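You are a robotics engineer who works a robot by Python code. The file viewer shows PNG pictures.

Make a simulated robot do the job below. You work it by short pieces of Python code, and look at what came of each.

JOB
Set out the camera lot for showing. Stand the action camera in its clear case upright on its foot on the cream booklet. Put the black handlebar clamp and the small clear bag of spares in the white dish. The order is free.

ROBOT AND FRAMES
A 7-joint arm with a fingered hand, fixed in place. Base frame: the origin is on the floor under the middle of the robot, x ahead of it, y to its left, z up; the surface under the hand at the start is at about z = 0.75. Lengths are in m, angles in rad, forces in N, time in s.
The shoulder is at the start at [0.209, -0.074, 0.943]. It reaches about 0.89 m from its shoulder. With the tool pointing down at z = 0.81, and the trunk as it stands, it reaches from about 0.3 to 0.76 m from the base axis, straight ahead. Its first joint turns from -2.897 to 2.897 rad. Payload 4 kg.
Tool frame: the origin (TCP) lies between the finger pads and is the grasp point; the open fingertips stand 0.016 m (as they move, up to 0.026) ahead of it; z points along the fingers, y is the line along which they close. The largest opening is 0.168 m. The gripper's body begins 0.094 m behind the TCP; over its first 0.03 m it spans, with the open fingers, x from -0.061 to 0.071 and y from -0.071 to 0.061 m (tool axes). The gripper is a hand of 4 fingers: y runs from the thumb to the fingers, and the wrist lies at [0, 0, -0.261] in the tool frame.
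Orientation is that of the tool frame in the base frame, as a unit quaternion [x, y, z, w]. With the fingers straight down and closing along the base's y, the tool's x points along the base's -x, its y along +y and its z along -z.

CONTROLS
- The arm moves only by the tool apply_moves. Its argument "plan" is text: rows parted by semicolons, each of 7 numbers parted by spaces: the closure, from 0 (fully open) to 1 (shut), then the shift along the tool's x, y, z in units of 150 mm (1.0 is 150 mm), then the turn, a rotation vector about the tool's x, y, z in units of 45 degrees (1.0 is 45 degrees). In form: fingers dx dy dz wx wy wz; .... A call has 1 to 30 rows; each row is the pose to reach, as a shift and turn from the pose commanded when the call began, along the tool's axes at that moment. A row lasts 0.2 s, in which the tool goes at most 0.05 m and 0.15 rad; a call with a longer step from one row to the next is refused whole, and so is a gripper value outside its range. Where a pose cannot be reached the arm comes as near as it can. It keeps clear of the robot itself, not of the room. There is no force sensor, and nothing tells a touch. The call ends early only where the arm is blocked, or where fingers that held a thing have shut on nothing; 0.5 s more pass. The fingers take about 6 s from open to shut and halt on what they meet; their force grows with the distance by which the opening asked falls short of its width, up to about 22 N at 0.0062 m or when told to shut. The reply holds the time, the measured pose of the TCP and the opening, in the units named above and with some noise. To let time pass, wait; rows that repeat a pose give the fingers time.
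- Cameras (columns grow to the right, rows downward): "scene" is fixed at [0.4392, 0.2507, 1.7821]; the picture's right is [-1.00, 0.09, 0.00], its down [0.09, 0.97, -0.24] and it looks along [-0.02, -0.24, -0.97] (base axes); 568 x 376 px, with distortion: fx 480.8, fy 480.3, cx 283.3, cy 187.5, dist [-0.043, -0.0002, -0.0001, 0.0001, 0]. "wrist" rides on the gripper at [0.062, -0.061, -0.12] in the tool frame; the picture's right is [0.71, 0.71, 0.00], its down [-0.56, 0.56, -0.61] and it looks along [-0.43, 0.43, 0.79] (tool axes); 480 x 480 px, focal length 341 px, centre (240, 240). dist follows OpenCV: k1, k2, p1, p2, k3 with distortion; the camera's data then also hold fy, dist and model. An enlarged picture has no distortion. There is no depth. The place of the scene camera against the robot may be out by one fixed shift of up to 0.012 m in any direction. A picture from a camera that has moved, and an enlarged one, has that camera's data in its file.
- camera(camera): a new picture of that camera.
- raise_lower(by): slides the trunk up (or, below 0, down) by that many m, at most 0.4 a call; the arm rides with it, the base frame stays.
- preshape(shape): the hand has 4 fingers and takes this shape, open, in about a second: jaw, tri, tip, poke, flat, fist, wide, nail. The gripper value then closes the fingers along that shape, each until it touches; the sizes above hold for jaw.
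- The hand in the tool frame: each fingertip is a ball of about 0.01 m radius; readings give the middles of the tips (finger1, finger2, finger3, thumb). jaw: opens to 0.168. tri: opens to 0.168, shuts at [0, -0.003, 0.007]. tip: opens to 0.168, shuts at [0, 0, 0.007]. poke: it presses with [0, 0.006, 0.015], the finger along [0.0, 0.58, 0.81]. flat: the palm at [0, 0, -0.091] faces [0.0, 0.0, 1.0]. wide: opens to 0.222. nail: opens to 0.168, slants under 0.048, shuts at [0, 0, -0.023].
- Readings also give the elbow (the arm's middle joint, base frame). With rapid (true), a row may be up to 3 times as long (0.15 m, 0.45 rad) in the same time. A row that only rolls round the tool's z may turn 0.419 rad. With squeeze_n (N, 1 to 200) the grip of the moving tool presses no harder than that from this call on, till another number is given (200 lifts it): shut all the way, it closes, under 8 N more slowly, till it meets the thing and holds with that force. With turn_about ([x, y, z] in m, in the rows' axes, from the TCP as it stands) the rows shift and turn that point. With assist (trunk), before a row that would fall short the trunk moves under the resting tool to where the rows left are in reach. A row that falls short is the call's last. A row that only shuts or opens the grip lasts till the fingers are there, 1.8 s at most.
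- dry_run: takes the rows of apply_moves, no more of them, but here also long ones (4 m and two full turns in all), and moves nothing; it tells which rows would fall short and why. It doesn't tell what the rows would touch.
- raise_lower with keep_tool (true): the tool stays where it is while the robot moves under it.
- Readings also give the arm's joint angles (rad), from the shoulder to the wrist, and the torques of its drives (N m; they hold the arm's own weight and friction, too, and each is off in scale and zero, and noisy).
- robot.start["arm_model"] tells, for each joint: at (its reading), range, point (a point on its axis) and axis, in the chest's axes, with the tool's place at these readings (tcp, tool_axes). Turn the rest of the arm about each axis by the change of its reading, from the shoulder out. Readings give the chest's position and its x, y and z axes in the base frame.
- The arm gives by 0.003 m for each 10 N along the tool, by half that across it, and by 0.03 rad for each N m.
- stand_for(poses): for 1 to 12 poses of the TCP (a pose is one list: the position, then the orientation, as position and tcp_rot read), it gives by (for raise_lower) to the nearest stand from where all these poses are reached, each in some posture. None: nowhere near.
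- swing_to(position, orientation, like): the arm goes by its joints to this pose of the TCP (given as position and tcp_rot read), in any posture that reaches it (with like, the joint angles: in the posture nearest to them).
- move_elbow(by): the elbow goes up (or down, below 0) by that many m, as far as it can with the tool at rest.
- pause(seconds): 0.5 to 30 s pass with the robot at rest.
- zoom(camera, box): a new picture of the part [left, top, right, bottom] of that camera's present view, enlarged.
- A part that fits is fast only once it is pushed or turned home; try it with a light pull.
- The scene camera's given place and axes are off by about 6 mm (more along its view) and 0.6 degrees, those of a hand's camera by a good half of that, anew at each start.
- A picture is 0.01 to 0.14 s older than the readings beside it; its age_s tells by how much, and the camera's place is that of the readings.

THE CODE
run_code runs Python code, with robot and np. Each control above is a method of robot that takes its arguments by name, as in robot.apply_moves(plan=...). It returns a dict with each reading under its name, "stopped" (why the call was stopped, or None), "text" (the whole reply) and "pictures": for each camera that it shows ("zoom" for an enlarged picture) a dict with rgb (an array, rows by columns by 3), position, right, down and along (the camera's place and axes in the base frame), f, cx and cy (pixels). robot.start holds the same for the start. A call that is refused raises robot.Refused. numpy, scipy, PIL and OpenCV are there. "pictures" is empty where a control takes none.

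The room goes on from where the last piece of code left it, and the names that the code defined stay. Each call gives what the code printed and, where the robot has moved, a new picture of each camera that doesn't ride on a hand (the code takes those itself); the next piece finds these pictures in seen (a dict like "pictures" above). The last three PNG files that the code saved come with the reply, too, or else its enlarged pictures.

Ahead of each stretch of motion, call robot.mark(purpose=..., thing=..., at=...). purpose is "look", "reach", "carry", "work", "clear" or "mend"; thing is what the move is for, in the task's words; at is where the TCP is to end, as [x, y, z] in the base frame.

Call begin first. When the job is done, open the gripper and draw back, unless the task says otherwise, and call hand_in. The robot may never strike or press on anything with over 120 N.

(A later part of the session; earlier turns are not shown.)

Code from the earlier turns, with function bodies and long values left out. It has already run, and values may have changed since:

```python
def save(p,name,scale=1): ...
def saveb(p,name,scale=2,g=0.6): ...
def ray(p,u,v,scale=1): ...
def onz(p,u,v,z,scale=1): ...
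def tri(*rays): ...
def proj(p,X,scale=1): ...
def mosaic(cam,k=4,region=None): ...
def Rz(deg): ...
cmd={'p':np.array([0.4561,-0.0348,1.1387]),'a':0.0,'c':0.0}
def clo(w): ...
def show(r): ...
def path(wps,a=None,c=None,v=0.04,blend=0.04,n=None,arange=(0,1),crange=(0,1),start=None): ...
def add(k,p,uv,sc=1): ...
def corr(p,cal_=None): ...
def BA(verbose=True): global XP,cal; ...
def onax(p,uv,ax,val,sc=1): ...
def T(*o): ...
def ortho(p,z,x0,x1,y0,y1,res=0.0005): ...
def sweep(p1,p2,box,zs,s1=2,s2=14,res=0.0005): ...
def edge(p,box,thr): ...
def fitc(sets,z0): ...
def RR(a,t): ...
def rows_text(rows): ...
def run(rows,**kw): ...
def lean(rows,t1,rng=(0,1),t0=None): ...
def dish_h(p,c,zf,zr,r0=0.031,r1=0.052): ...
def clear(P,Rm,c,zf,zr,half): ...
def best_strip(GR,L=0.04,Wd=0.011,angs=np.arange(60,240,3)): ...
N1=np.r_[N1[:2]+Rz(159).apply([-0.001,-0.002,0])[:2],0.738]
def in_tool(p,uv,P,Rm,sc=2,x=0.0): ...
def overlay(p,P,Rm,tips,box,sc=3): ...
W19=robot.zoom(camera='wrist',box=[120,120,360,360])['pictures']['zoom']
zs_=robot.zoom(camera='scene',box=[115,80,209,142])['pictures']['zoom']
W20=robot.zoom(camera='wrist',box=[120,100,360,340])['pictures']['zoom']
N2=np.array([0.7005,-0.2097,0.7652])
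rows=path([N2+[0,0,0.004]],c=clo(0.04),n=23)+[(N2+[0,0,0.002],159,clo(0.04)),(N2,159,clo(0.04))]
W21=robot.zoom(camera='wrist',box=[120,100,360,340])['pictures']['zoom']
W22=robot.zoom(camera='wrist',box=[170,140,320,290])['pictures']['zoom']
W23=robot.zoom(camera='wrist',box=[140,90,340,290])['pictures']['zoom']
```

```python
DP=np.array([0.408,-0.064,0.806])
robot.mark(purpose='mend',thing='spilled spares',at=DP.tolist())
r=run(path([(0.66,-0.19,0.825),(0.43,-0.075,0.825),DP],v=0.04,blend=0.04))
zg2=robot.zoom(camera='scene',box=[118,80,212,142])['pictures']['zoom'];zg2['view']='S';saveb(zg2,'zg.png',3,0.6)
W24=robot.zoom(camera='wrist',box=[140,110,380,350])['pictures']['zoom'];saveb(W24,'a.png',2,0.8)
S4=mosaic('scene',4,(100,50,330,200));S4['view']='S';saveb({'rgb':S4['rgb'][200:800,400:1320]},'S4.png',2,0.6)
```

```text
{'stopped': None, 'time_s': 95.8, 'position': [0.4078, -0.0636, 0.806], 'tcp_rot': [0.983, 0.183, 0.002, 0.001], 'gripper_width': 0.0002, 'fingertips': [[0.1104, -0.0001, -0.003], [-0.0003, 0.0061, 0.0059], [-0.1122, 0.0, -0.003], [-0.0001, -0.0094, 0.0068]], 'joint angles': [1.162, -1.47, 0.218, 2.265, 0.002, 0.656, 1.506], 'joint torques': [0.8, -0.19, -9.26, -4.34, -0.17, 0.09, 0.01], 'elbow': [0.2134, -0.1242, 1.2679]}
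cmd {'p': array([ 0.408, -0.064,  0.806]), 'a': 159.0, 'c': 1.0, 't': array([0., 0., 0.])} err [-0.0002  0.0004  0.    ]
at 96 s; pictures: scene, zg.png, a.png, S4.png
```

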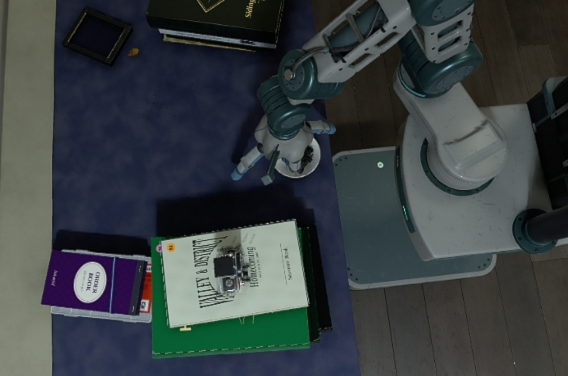

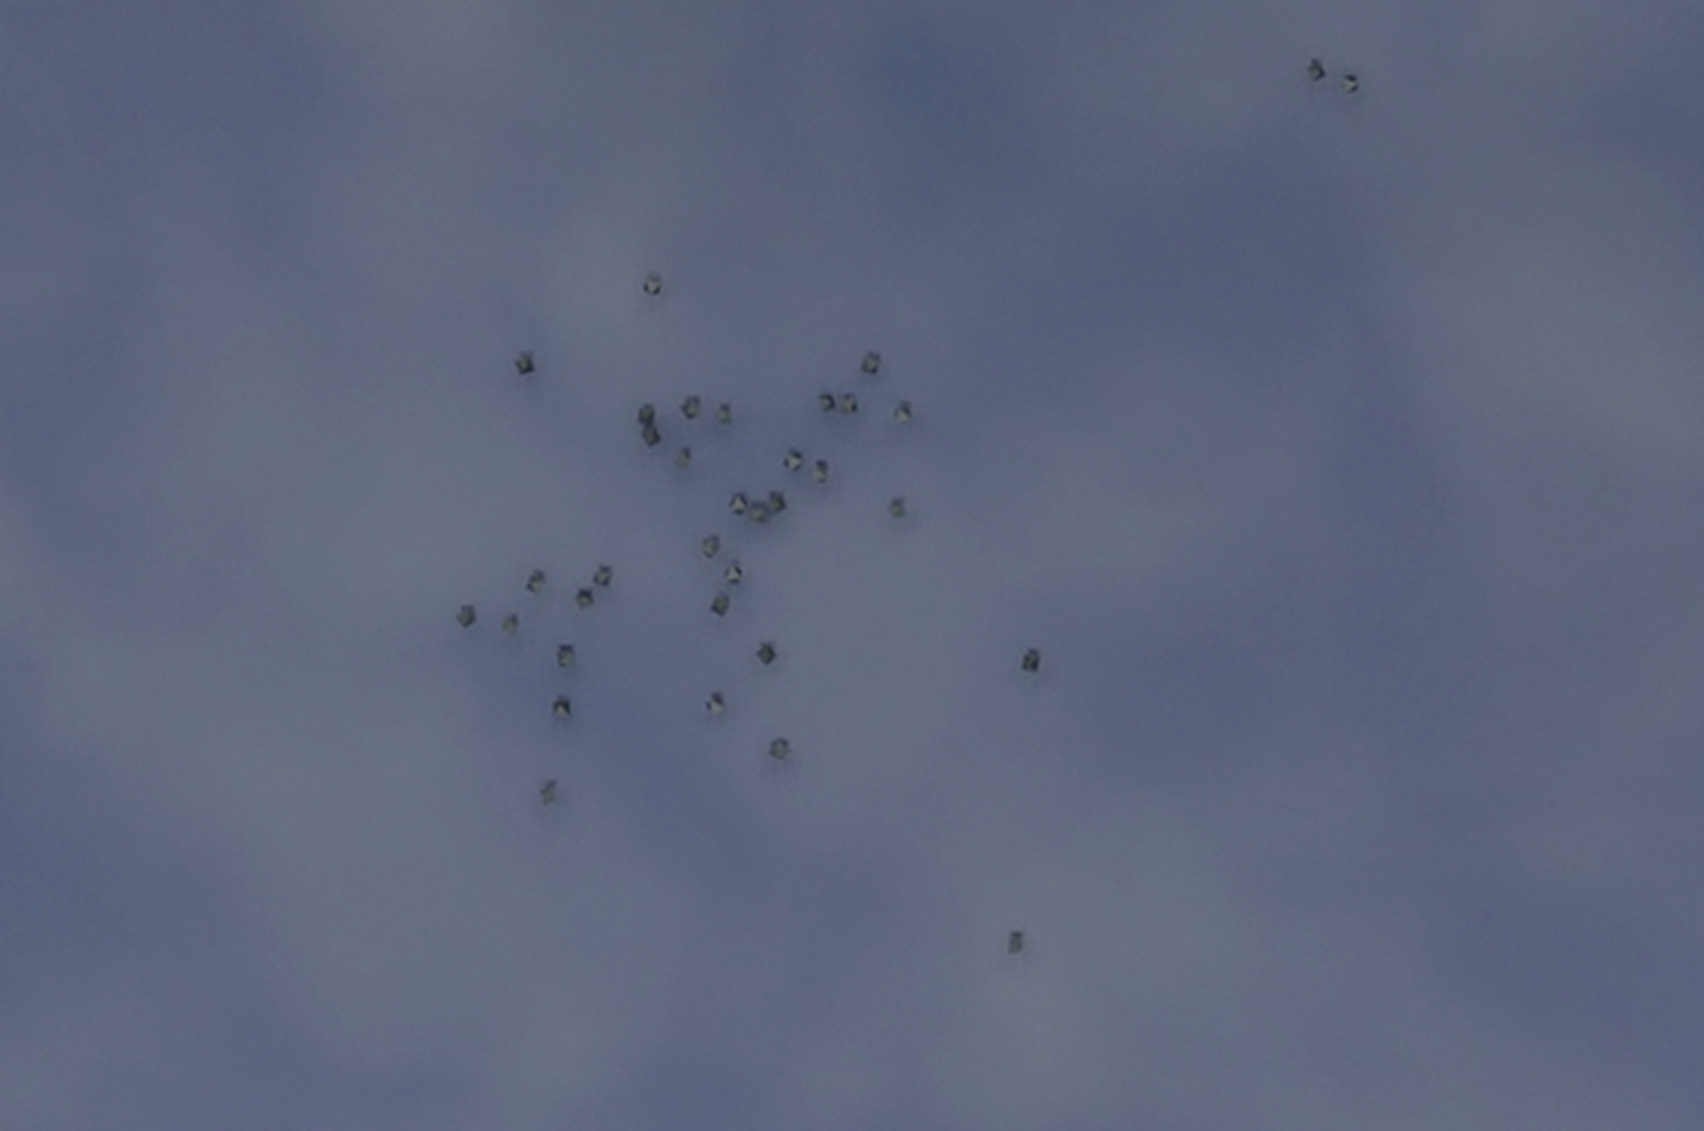

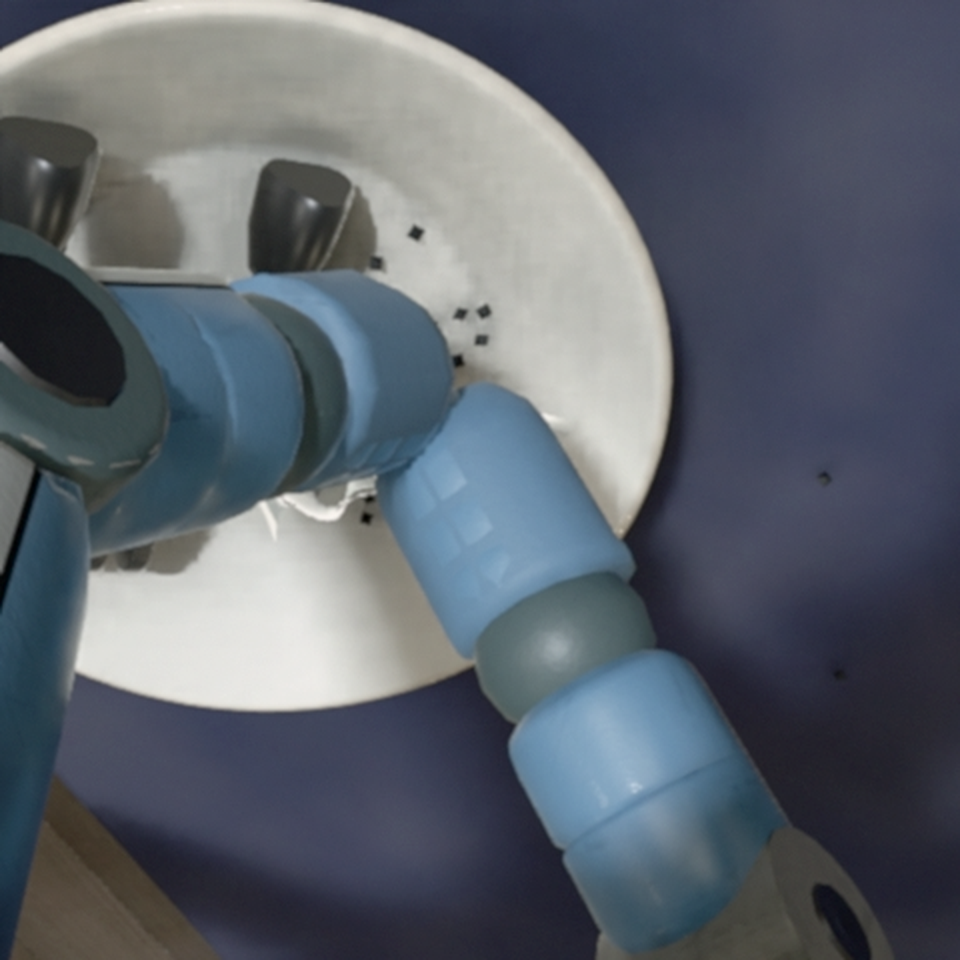

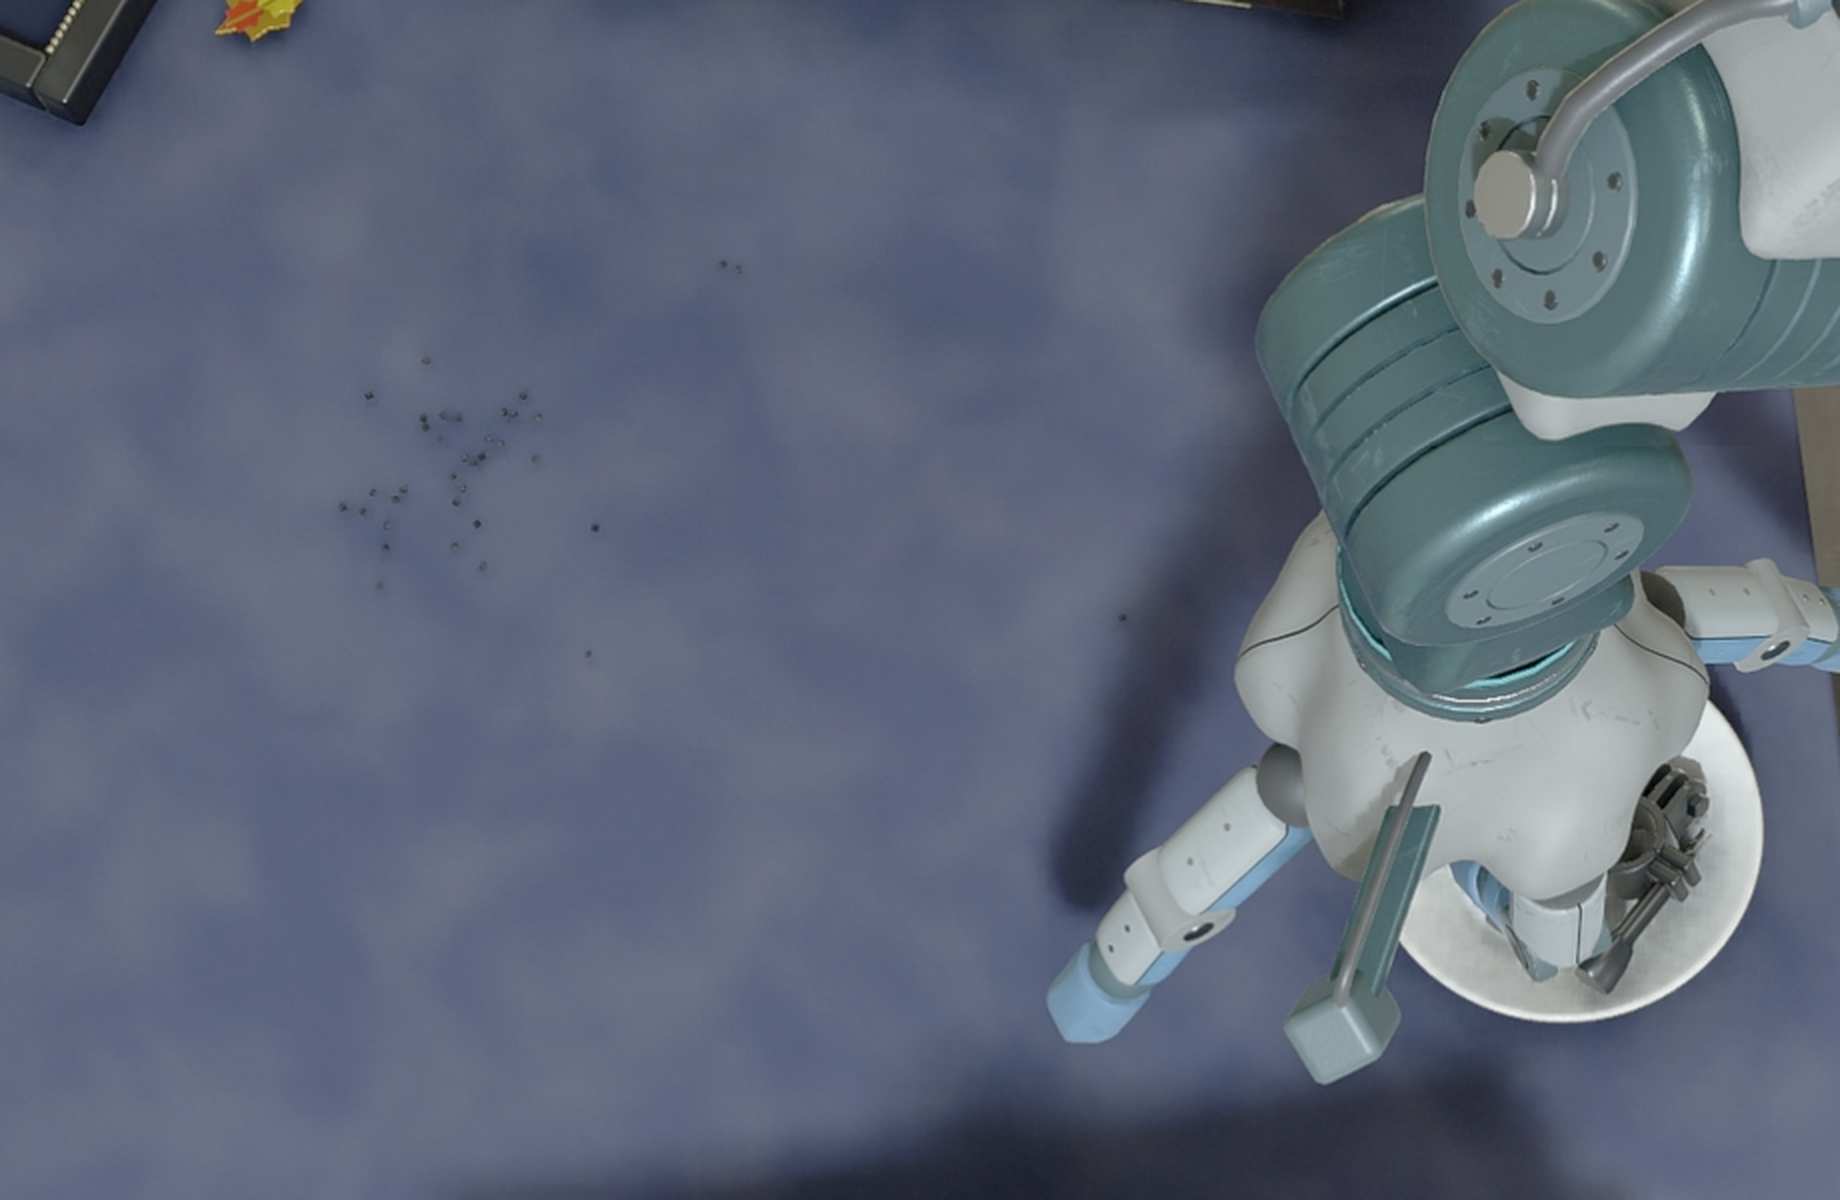

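```python
E=np.array([0.46,-0.09,1.05])
robot.mark(purpose='clear',thing='white dish',at=E.tolist())
r=run(path([(DP[0],DP[1],0.88),E],c=0.0,n=14,blend=0.05),squeeze_n=200)
S5=mosaic('scene',4,(0,0,400,376));S5['view']='S';saveb({'rgb':S5['rgb'][:,:1600]},'S5.png',1,0.7)
saveb(robot.zoom(camera='scene',box=[255,117,327,185])['pictures']['zoom'],'zd.png',2,0.8)
saveb(robot.zoom(camera='scene',box=[195,235,275,315])['pictures']['zoom'],'z.png',2,0.8)
```

```text
{'stopped': None, 'time_s': 99.3, 'position': [0.4601, -0.0897, 1.0501], 'tcp_rot': [0.983, 0.183, 0.001, 0.0], 'gripper_width': 0.168, 'fingertips': [[0.1238, 0.0, -0.0132], [-0.0002, 0.0936, 0.0061], [-0.1241, -0.0002, -0.0131], [0.0003, -0.0931, 0.0062]], 'joint angles': [1.079, -1.257, 0.009, 1.595, 0.016, 1.538, 1.363], 'joint torques': [0.18, 0.35, -8.13, -6.5, 0.03, -0.04, -0.01], 'elbow': [0.1739, -0.1413, 1.2842]}
cmd {'p': array([ 0.46, -0.09,  1.05]), 'a': 159.0, 'c': 0.0, 't': array([0., 0., 0.])} err [0.0001 0.0003 0.0001]
at 99 s; pictures: scene, S5.png, zd.png, z.png
```

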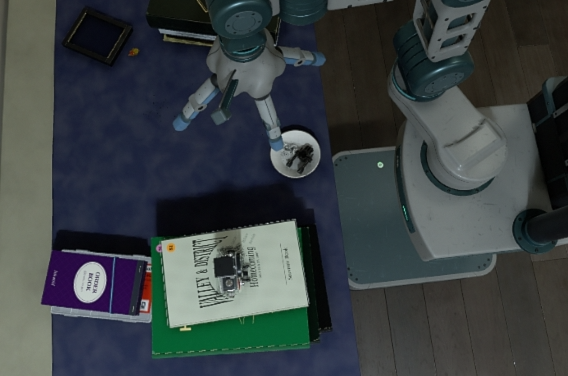

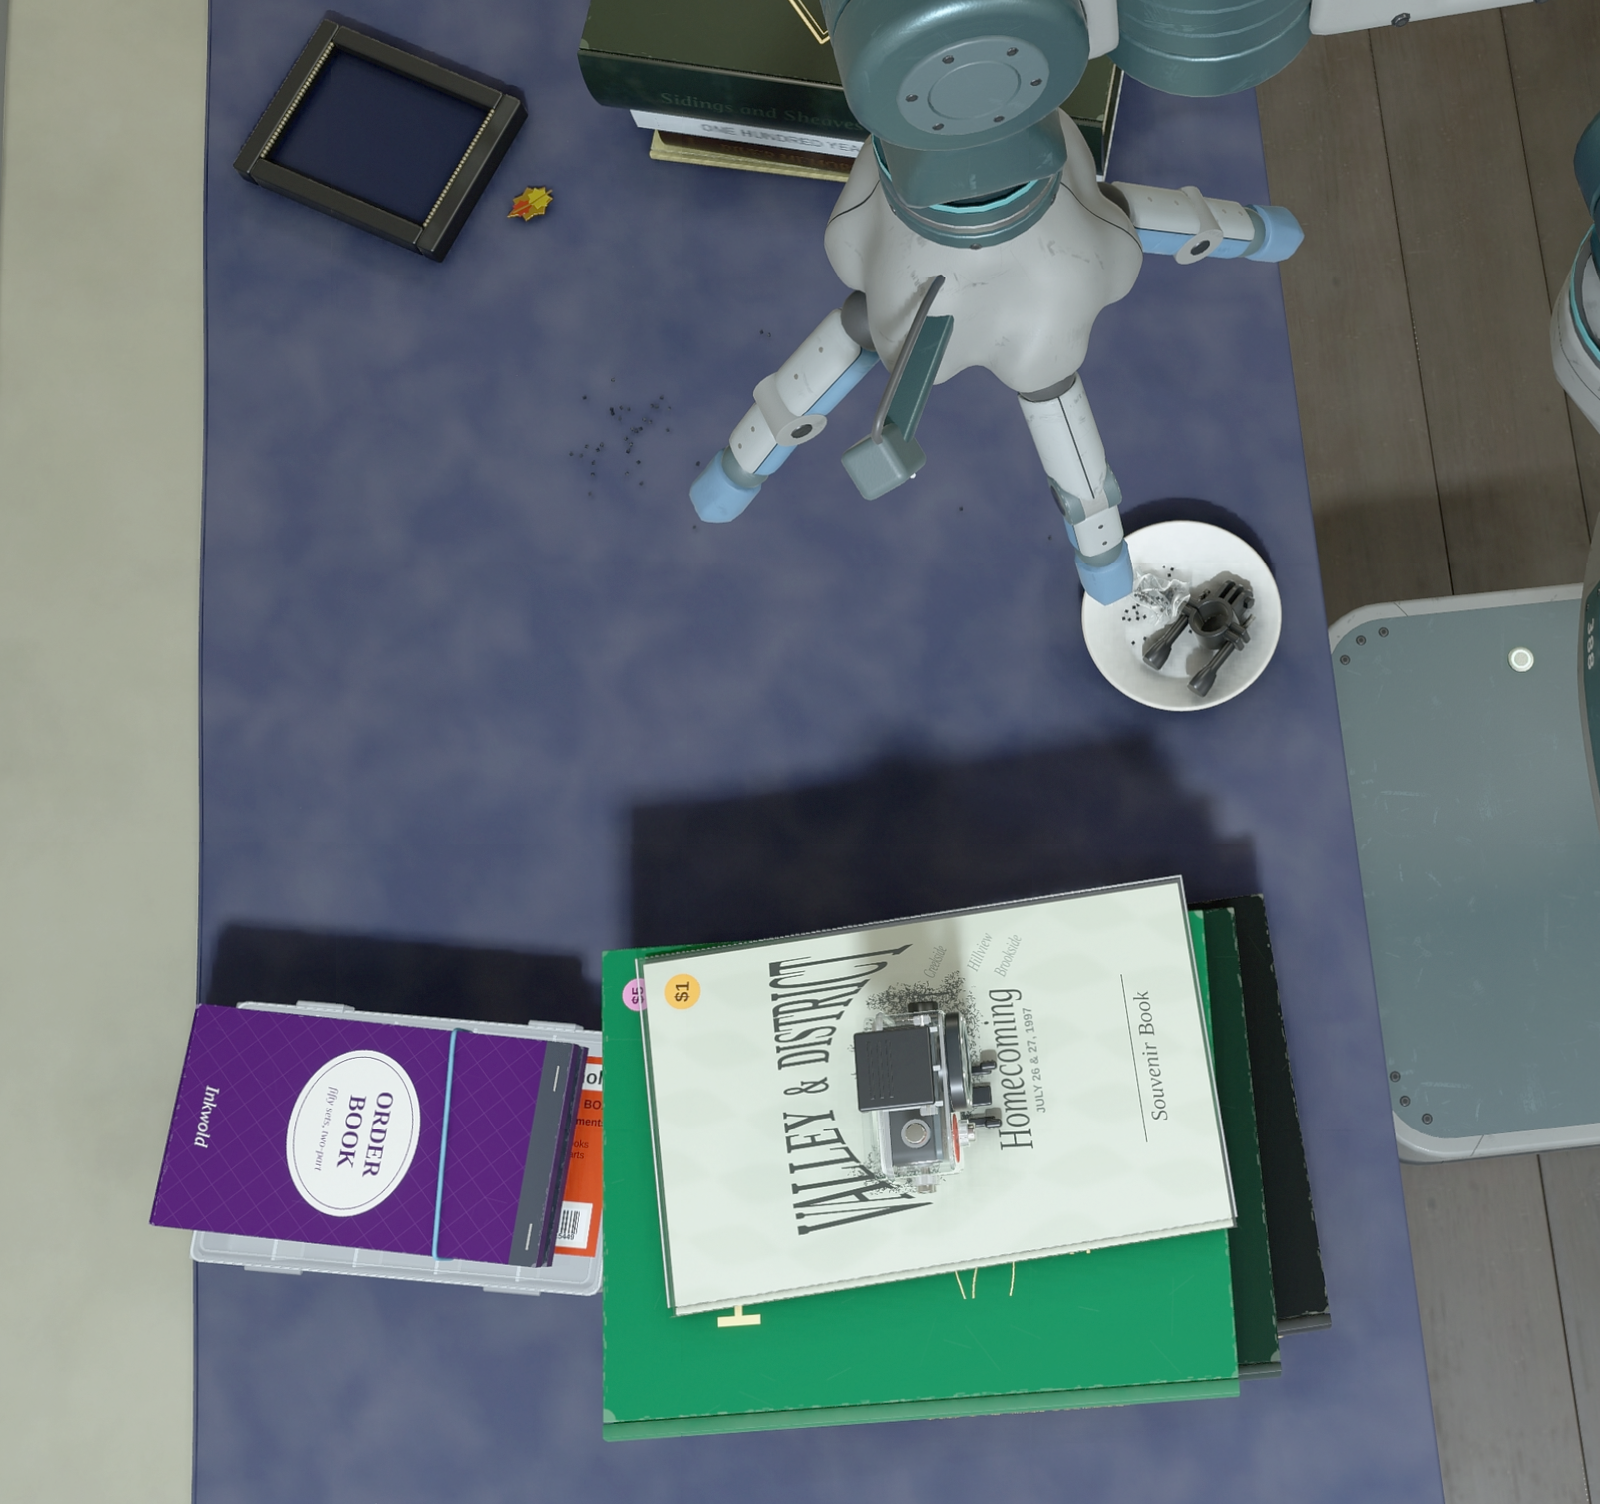

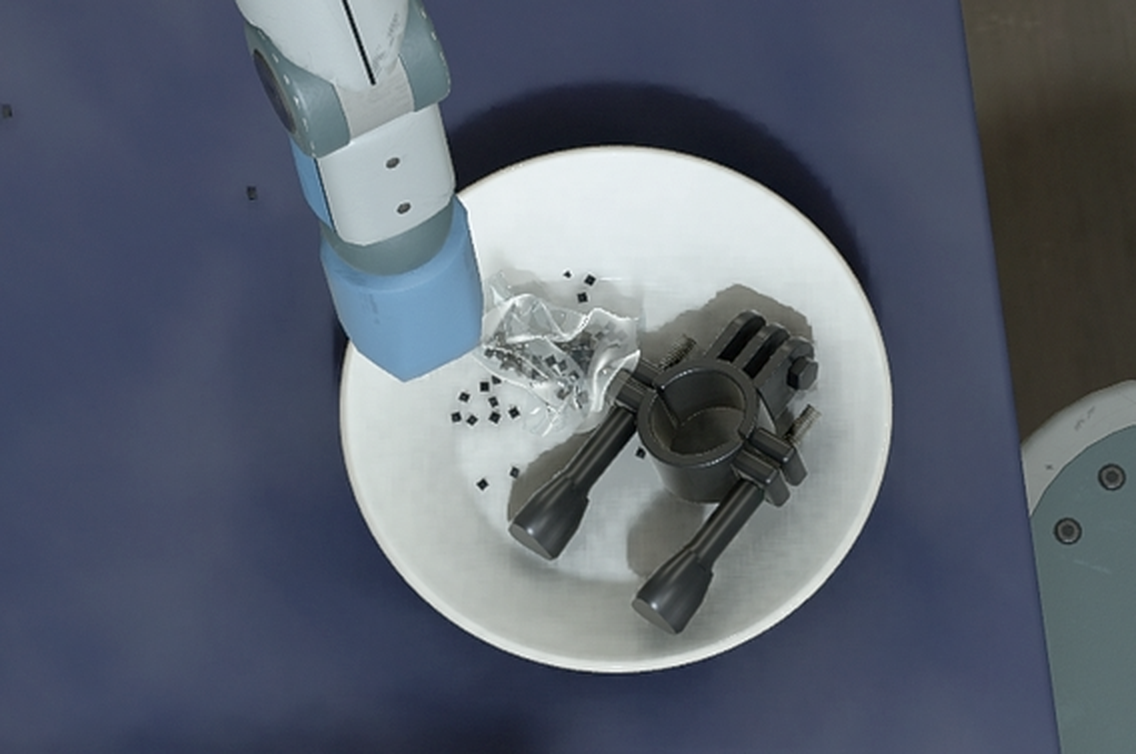

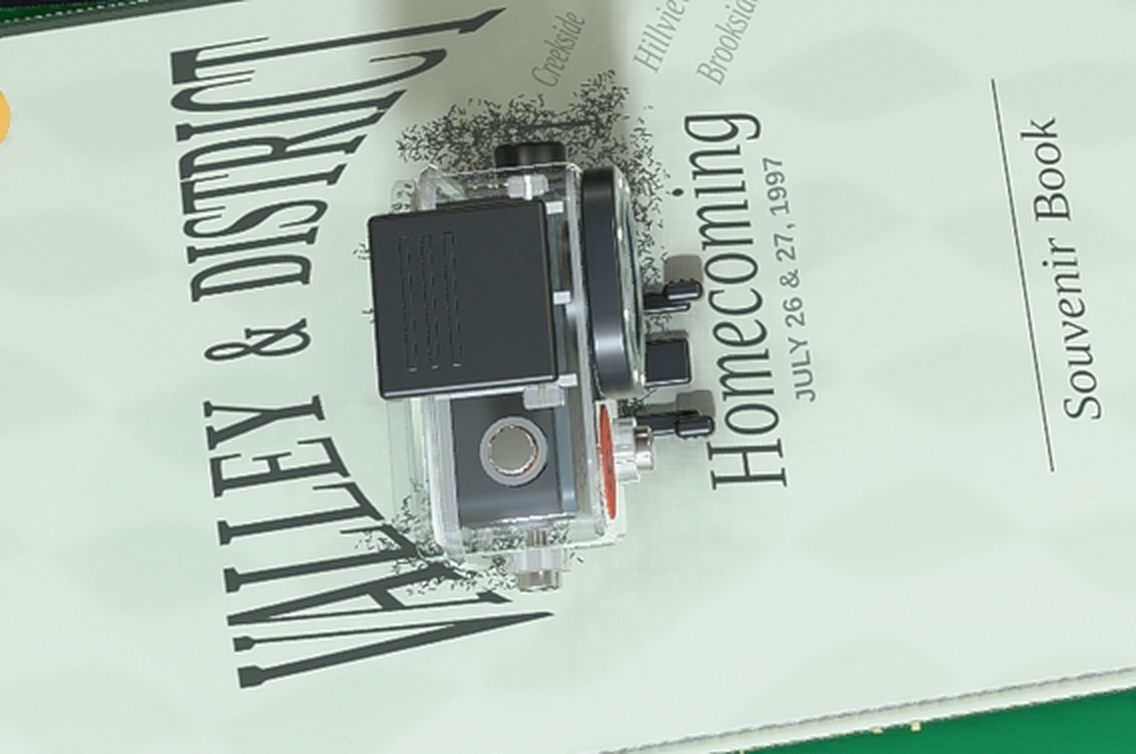

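Request:
hand_in()

```text
Handed in.
```

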